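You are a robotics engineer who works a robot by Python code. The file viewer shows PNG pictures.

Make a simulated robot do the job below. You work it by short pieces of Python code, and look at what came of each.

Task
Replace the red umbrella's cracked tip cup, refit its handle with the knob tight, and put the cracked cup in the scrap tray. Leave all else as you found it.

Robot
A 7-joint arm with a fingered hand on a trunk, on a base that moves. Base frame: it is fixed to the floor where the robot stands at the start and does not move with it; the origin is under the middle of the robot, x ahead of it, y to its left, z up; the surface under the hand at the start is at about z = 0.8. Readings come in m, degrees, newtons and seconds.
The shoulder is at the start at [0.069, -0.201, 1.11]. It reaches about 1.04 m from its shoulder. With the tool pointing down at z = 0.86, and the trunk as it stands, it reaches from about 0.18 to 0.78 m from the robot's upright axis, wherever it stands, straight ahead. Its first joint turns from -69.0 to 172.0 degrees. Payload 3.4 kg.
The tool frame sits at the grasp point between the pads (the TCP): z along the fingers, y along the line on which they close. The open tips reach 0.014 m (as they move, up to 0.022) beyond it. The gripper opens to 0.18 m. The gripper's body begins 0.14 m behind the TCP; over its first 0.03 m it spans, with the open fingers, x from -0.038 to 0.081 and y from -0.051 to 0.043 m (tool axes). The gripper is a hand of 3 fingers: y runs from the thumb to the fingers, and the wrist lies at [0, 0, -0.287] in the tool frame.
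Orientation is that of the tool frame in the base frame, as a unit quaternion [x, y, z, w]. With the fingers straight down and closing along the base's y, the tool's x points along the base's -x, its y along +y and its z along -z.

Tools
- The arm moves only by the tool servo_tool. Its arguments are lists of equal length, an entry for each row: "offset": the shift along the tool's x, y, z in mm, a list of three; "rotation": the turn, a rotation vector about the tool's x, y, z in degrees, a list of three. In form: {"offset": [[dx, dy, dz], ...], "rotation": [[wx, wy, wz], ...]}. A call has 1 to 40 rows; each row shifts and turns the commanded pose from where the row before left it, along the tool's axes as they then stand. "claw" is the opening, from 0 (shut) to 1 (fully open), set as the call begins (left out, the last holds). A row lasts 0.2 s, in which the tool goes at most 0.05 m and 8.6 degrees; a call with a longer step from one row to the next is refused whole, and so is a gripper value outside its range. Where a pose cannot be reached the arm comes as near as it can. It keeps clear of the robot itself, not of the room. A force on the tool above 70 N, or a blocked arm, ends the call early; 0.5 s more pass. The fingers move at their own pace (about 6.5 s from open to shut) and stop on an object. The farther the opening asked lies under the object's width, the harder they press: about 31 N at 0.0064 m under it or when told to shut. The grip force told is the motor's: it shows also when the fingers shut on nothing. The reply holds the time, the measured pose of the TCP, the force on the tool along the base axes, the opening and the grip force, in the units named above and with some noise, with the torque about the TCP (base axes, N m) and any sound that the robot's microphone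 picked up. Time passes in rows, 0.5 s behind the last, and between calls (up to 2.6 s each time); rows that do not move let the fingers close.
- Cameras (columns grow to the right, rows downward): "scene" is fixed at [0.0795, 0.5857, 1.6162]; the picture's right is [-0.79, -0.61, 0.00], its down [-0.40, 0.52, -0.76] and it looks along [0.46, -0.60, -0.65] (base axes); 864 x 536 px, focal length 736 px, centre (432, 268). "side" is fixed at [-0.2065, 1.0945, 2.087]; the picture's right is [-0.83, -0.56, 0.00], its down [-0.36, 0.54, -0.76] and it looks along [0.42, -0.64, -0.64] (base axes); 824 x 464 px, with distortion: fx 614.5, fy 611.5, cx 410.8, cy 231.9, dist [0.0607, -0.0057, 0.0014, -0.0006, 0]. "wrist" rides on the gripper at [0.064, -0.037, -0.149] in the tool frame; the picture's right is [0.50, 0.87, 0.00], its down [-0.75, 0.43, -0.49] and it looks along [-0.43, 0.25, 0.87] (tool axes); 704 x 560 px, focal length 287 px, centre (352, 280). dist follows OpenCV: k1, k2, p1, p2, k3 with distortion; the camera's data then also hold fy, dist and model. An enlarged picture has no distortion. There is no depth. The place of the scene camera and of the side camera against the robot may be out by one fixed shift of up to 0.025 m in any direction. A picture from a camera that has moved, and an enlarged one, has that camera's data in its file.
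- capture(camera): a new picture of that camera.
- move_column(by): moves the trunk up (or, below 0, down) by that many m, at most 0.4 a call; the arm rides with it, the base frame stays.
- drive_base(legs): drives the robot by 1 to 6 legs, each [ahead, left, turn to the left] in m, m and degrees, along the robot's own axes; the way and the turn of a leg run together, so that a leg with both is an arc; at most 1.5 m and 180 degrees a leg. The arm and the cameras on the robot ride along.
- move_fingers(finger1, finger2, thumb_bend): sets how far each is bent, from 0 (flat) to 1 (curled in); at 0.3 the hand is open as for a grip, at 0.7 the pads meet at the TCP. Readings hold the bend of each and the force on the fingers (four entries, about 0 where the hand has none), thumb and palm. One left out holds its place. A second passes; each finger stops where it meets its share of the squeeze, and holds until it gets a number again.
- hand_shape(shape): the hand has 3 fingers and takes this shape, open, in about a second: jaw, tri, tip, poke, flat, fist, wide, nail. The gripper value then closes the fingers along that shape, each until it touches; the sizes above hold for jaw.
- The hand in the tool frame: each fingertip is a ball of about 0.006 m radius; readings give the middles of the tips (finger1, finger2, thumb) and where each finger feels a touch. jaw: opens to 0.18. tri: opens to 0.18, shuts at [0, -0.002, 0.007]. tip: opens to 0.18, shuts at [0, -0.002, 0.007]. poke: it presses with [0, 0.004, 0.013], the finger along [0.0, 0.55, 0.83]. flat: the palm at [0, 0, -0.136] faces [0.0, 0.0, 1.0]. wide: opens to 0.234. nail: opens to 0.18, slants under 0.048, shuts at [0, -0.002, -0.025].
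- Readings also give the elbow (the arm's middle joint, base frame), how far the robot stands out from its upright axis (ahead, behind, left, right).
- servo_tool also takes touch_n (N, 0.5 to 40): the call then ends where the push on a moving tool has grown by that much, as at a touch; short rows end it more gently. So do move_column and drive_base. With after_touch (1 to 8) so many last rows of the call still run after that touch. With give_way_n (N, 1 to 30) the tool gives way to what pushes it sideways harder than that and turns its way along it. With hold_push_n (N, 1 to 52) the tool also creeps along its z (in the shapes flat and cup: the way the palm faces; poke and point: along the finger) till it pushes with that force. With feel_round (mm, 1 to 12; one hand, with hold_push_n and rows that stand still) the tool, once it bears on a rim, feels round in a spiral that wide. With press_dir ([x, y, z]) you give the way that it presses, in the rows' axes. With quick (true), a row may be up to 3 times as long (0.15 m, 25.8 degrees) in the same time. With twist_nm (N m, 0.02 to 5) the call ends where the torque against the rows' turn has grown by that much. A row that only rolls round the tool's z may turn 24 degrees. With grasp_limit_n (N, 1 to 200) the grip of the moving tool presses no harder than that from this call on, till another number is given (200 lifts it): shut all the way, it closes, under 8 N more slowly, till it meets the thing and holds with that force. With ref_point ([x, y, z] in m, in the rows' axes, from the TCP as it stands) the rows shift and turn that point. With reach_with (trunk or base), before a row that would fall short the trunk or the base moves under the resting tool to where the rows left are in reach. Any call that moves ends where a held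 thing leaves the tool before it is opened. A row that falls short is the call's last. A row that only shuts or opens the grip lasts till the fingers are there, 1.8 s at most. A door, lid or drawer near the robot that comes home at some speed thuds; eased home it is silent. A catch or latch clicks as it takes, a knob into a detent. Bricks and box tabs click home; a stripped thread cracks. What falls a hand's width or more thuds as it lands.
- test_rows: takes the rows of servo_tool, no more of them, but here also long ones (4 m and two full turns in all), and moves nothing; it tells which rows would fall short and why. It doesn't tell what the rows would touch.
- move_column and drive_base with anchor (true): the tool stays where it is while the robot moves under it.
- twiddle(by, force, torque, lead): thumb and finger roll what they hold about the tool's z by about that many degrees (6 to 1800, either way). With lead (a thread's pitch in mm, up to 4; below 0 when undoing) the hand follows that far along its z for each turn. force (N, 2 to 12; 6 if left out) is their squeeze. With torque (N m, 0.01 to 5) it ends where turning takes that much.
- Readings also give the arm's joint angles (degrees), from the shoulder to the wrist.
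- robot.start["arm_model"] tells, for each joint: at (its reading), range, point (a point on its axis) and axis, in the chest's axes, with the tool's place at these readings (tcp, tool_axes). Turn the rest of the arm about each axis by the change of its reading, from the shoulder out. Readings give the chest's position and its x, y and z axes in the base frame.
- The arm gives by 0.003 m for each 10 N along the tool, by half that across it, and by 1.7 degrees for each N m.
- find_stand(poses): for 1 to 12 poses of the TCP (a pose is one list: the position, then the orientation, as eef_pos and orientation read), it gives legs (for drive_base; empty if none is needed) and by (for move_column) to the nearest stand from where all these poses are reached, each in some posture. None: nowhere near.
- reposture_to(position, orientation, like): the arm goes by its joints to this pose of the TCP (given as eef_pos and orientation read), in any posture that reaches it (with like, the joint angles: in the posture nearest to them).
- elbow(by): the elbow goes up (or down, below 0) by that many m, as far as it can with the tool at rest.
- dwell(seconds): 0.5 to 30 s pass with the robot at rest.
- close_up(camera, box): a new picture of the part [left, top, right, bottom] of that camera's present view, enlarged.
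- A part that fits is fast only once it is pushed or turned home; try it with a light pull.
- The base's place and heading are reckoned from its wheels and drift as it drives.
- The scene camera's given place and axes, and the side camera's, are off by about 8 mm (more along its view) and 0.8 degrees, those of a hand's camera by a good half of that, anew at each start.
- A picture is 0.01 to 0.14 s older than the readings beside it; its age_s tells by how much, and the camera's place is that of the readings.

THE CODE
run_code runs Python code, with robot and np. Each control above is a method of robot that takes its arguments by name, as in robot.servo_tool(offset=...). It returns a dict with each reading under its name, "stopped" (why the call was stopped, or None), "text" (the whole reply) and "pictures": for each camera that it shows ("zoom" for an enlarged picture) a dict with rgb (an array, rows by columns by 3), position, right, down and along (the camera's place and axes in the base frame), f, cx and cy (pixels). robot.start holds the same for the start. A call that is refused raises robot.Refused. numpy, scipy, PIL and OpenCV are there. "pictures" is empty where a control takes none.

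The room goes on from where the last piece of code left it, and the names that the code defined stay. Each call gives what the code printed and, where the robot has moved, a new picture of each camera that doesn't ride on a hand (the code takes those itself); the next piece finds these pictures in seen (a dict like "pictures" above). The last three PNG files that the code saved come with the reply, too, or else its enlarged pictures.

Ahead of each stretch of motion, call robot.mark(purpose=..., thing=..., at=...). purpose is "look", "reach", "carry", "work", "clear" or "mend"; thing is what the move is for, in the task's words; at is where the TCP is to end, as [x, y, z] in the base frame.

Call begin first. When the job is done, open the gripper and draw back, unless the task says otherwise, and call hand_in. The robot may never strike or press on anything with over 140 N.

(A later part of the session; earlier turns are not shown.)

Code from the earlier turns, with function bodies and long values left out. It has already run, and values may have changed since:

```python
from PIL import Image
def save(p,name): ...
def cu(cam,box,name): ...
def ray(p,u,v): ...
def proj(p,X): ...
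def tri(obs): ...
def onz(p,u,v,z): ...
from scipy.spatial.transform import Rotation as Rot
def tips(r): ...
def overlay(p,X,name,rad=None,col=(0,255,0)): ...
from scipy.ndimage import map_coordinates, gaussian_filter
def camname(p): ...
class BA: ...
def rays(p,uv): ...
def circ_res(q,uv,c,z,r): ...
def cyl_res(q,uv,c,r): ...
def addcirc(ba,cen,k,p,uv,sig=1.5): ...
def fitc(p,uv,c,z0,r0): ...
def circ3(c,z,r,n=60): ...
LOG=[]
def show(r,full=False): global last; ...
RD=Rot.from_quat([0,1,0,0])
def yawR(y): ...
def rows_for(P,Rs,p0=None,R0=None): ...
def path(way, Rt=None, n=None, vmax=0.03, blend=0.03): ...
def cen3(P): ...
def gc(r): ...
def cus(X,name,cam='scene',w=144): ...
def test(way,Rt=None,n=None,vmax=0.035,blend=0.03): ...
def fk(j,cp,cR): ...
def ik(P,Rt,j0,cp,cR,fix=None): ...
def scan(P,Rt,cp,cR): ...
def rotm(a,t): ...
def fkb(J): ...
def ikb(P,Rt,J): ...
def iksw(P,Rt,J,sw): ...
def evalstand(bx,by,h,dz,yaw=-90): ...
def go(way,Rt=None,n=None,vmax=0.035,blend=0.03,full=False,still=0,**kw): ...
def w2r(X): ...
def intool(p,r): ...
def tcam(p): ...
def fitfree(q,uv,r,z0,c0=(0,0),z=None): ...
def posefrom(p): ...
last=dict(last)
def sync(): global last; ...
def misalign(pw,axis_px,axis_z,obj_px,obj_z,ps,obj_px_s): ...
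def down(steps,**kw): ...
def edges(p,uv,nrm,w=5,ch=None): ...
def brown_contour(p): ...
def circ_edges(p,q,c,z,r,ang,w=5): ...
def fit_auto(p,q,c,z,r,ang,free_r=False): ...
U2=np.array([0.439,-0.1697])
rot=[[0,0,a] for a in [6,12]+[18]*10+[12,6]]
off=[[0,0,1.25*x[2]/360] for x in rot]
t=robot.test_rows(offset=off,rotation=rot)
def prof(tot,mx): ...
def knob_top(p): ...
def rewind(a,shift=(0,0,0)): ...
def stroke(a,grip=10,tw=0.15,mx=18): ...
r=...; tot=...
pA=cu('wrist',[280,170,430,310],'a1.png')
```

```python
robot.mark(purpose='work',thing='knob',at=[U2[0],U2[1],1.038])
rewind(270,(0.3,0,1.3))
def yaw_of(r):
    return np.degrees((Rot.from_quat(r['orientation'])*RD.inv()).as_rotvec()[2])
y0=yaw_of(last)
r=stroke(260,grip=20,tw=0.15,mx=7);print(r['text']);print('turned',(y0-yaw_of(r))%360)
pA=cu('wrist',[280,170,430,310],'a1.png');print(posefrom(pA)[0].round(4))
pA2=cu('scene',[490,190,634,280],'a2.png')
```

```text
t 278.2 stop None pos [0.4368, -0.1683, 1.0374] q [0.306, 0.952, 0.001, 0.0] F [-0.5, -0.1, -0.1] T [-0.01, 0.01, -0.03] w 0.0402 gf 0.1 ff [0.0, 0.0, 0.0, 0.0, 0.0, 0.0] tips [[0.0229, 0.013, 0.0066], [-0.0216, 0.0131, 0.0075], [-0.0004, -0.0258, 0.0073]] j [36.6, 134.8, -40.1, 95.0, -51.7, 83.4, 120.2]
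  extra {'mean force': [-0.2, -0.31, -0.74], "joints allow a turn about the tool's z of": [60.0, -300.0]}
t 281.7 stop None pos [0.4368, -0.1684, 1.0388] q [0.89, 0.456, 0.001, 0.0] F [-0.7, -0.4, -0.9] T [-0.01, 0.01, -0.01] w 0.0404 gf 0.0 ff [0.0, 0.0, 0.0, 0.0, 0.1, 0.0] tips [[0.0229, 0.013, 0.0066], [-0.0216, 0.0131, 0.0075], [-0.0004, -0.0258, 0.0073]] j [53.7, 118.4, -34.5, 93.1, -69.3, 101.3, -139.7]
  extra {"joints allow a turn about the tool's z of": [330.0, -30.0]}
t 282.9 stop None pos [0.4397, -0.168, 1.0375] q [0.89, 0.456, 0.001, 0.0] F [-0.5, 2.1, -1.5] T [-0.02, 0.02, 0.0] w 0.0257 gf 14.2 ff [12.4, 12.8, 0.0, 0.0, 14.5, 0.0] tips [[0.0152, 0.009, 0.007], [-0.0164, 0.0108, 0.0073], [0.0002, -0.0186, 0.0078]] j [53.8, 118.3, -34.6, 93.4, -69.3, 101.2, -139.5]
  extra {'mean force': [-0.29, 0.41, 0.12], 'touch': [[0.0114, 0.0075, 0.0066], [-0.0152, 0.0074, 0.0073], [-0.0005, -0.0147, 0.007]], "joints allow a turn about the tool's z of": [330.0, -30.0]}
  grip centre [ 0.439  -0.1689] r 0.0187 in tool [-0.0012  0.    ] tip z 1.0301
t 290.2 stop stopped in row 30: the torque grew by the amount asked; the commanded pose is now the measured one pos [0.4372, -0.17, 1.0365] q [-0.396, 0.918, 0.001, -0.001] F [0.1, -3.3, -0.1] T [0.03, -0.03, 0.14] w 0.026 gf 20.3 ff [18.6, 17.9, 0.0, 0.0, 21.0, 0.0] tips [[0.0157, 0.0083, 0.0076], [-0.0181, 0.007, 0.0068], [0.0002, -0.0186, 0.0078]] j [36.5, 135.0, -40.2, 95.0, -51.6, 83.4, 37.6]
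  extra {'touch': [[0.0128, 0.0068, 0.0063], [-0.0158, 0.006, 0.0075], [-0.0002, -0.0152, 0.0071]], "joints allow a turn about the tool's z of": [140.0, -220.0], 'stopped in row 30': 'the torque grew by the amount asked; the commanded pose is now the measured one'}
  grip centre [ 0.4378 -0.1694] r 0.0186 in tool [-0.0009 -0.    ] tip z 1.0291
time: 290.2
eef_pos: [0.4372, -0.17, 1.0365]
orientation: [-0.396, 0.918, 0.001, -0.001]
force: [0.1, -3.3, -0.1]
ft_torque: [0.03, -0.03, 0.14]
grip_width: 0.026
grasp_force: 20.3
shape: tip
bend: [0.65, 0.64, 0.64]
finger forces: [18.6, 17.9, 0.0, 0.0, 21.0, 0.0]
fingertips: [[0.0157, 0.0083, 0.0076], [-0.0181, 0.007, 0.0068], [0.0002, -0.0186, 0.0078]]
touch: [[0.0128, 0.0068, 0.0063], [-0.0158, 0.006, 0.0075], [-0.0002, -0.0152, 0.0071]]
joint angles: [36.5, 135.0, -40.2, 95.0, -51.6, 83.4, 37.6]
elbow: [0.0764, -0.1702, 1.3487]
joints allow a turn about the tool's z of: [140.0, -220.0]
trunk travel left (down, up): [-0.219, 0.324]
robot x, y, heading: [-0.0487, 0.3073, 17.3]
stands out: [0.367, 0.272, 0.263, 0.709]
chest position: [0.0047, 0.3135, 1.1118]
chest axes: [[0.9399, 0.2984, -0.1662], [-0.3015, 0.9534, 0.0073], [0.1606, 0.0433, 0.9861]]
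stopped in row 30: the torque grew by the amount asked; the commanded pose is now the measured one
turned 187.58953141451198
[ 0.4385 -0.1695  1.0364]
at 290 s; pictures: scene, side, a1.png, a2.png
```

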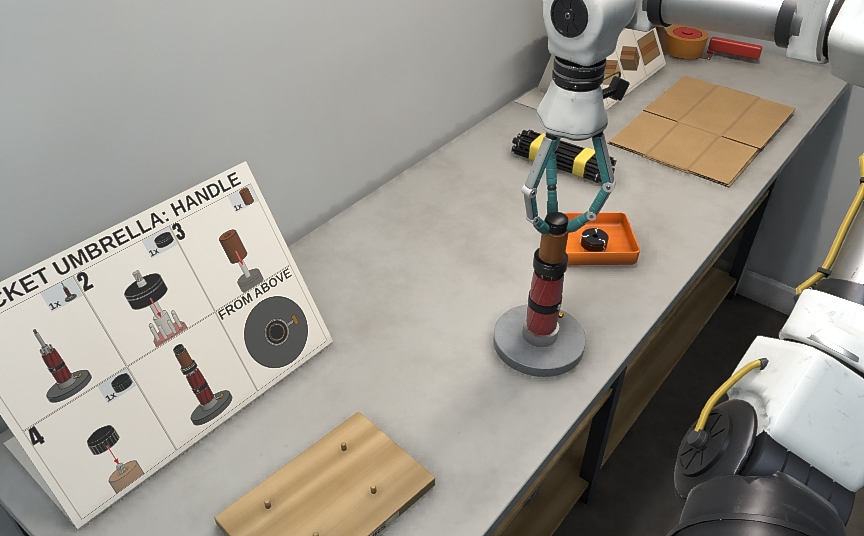

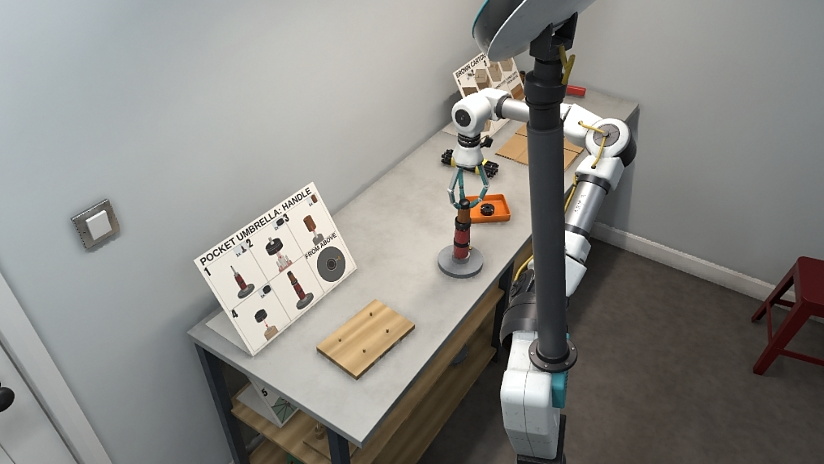

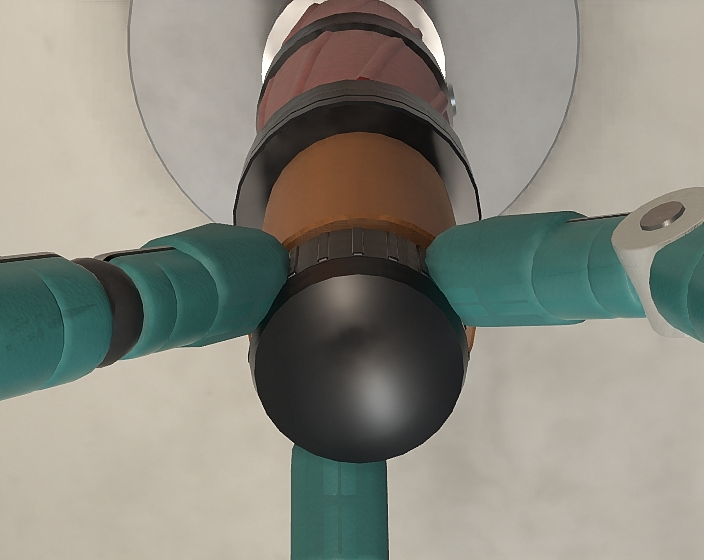

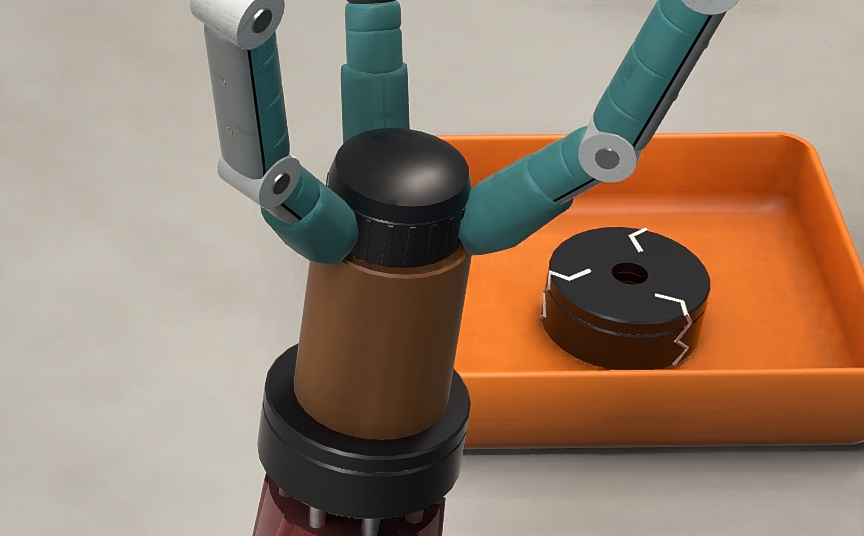

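```python
pT0=pA2;y0=yaw_of(last)
robot.mark(purpose='work',thing='knob',at=[U2[0],U2[1],1.037])
r=show(robot.servo_tool(offset=[[0,0,0]]*8,rotation=[[0,0,1.75]]*8,twist_nm=0.15,claw=0,grasp_limit_n=26),True);print('turned',(y0-yaw_of(r))%360)
pA=cu('wrist',[280,170,430,310],'a1.png')
pT1=cu('scene',[490,190,634,280],'a2.png')
def cmpk(ps,name):
    ims=[np.asarray(Image.fromarray(p['rgb']).crop((320,200,480,285)).resize((800,425),Image.BICUBIC)).astype(float) for p in ps]
    Image.fromarray(np.clip(np.vstack(ims)*3,0,255).astype(np.uint8)).save(name)
cmpk([pT0,pT1],'a3.png')
```

```text
time: 292.4
eef_pos: [0.4381, -0.1699, 1.0365]
orientation: [-0.327, 0.945, 0.001, -0.003]
force: [2.2, -1.7, 1.3]
ft_torque: [-0.04, 0.11, 0.3]
grip_width: 0.026
grasp_force: 25.7
shape: tip
bend: [0.65, 0.65, 0.64]
finger forces: [29.3, 23.3, 0.0, 0.0, 24.6, 0.0]
fingertips: [[0.0165, 0.0069, 0.007], [-0.0168, 0.0085, 0.006], [0.0004, -0.0173, 0.0054]]
touch: [[0.0144, 0.0071, 0.0097], [-0.0141, 0.0082, 0.0068], [0.0001, -0.0139, 0.0055]]
joint angles: [36.9, 133.9, -39.6, 94.5, -52.6, 84.5, 46.8]
elbow: [0.0781, -0.173, 1.3452]
joints allow a turn about the tool's z of: [130.0, -230.0]
trunk travel left (down, up): [-0.219, 0.324]
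robot x, y, heading: [-0.0487, 0.3073, 17.3]
stands out: [0.37, 0.271, 0.263, 0.71]
chest position: [0.0034, 0.3147, 1.1135]
chest axes: [[0.94, 0.2983, -0.1658], [-0.3014, 0.9535, 0.0067], [0.16, 0.0437, 0.9861]]
stopped in row 7: the torque grew by the amount asked; the commanded pose is now the measured one
turned 8.493690878352325
at 292 s; pictures: scene, side, a1.png, a2.png, a3.png
```

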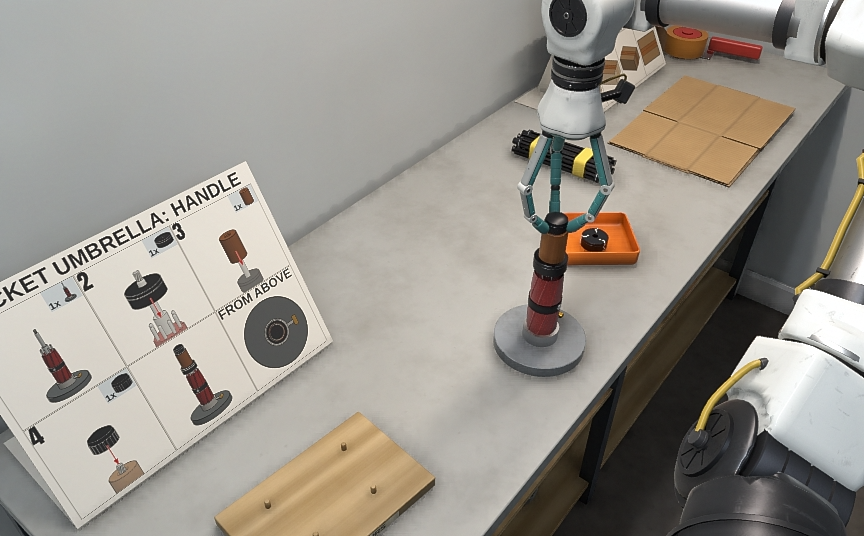

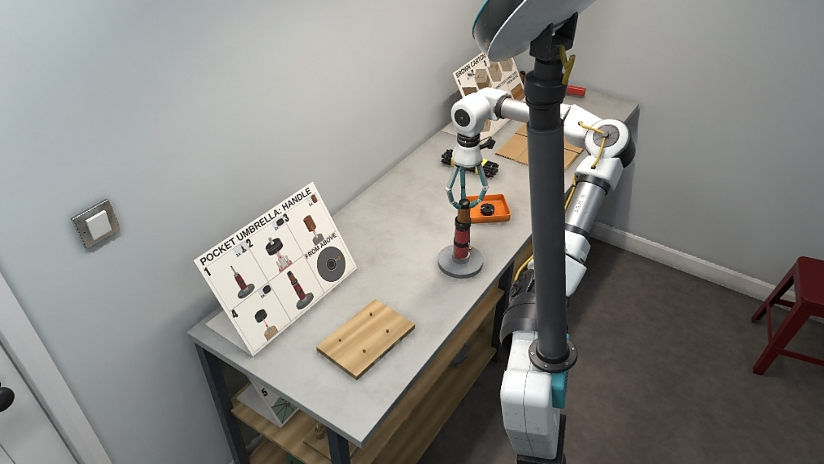

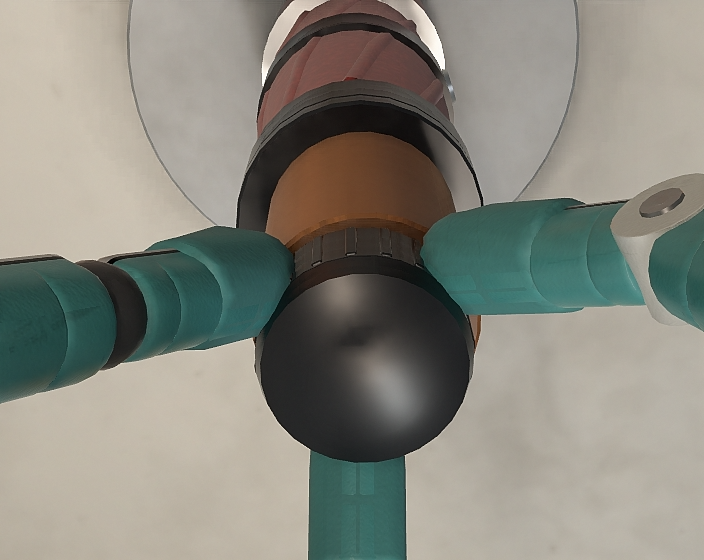

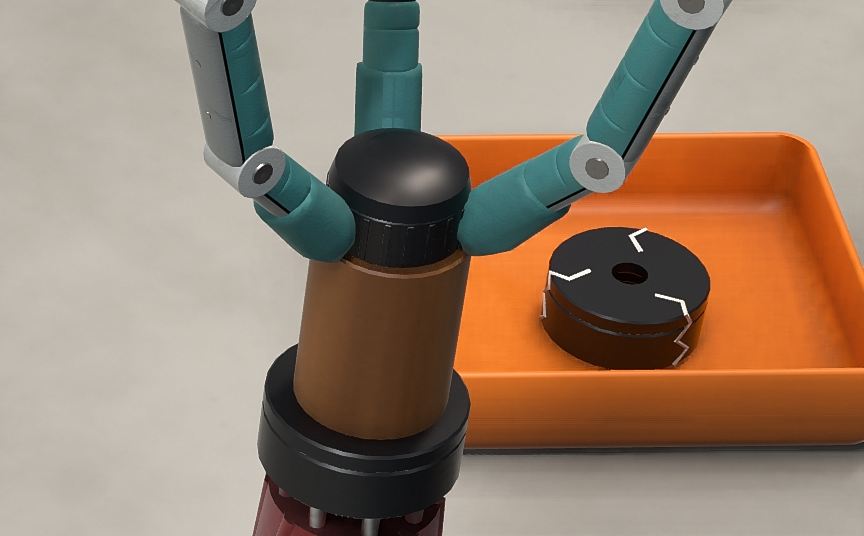

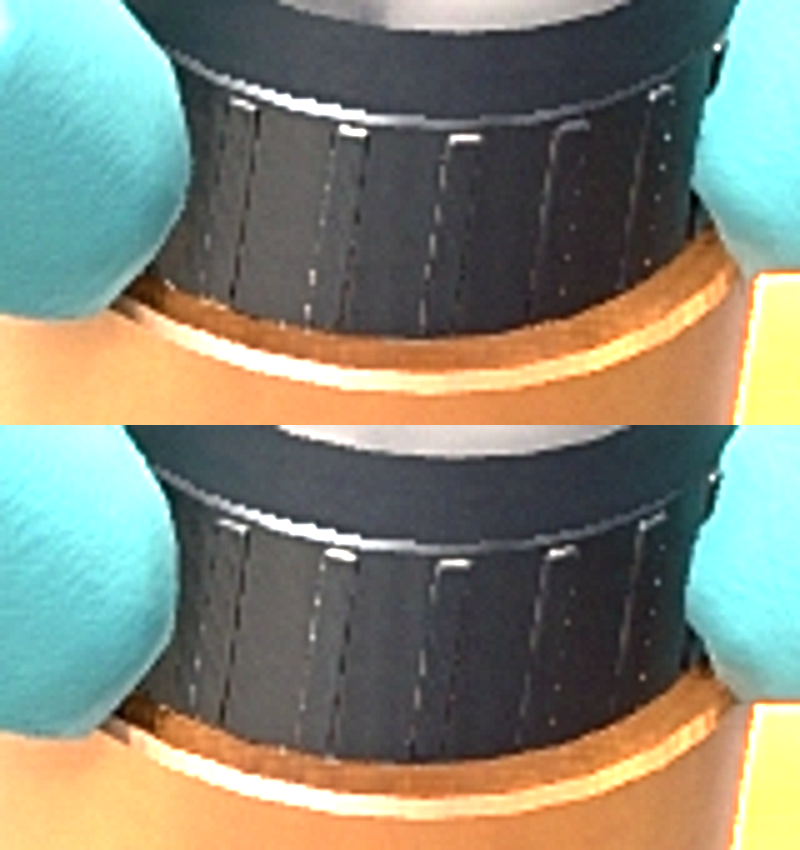

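```python
robot.mark(purpose='clear',thing='knob',at=[0.41,-0.2,1.13])
r=show(robot.servo_tool(offset=[[0,0,0]],rotation=[[0,0,0]],claw=0.28))
sync();p0=np.array(last['eef_pos'])
r=go([[p0[0],p0[1],1.09],[0.41,-0.2,1.13]],None,n=12,claw=0.6)
pF1=cu('scene',[490,190,634,280],'a1.png')
pF2=cu('scene',[470,190,620,390],'a2.png')
a=np.asarray(robot.start['pictures']['scene']['rgb']).astype(float);b=np.asarray(robot.capture(camera='scene')['pictures']['scene']['rgb']).astype(float)
Image.fromarray(np.clip(np.abs(a-b)*3,0,255).astype(np.uint8)).save('a3.png')
print([ (x.get('time'),l) for x in LOG for l in x['text'].split('\n') if any(w in l.lower() for w in ('sound','heard','thud','click','crack','bump'))])
```

```text
t 293.6 stop None pos [0.4379, -0.1697, 1.0365] q [-0.323, 0.946, 0.001, -0.002] F [-0.3, 0.8, 0.6] T [0.06, -0.01, 0.01] w 0.0513 gf 0.1 ff [0.0, 0.0, 0.1, 0.0, 0.0, 0.1] tips [[0.027, 0.0152, 0.0062], [-0.0264, 0.0165, 0.008], [0.0002, -0.0306, 0.0068]] j [37.0, 133.9, -39.7, 94.6, -52.6, 84.2, 47.2]
  extra {'mean force': [0.91, 0.05, 0.42], "joints allow a turn about the tool's z of": [130.0, -230.0]}
t 296.4 stop None pos [0.4108, -0.1996, 1.1303] q [-0.323, 0.946, 0.001, -0.002] F [-0.3, 0.3, 0.2] T [0.0, -0.03, 0.02] w 0.1075 gf 0.0 ff [0.1, 0.0, 0.0, 0.0, 0.1, 0.0] tips [[0.0529, 0.0299, 0.0067], [-0.0514, 0.03, 0.0074], [0.0006, -0.0603, 0.0067]] j [39.9, 136.3, -34.6, 84.2, -52.1, 98.2, 40.9]
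  extra {"joints allow a turn about the tool's z of": [140.0, -220.0]}
[]
at 296 s; pictures: scene, side, a1.png, a2.png, a3.png
```

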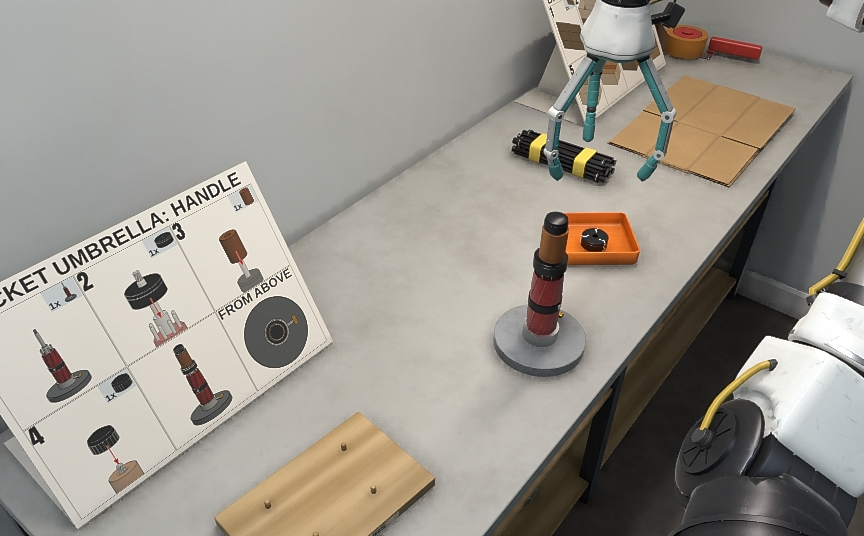

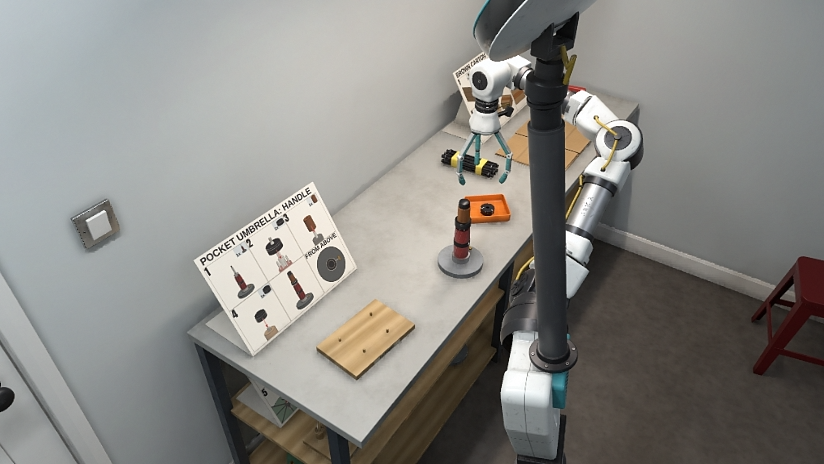

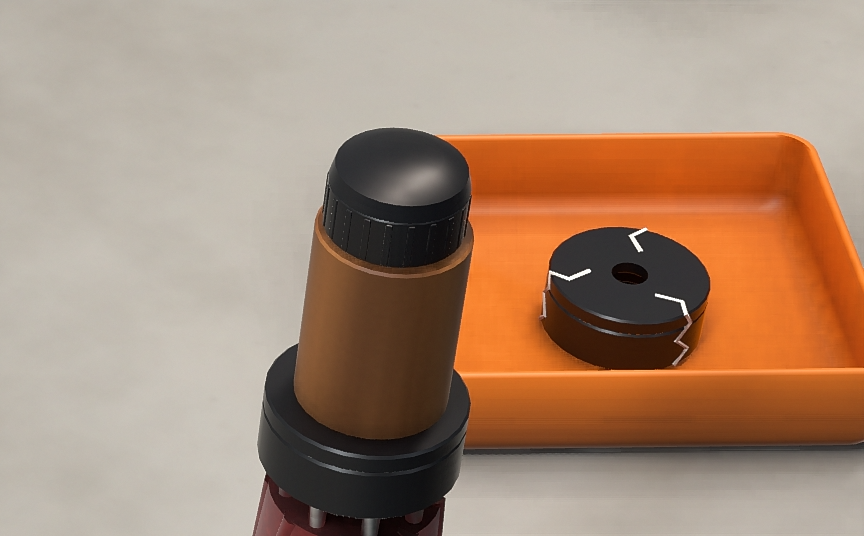

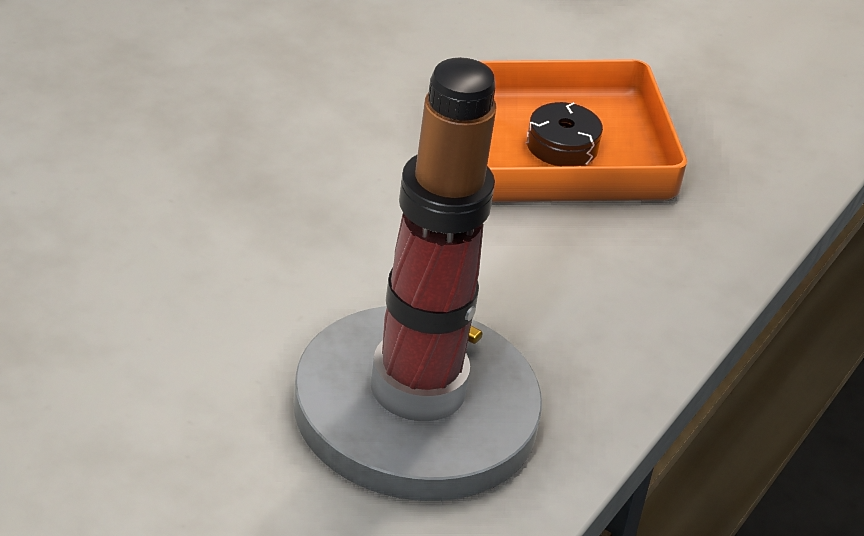

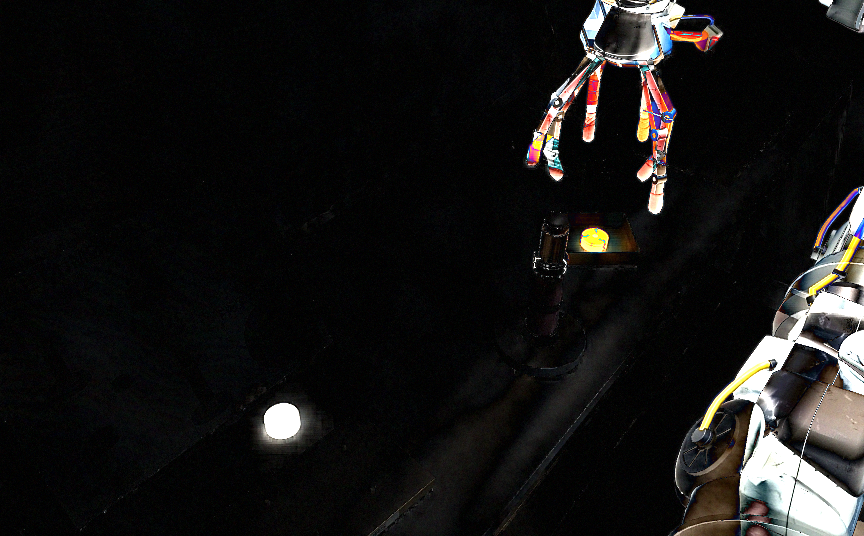

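Request:
hand_in()

```text
Handed in.
```

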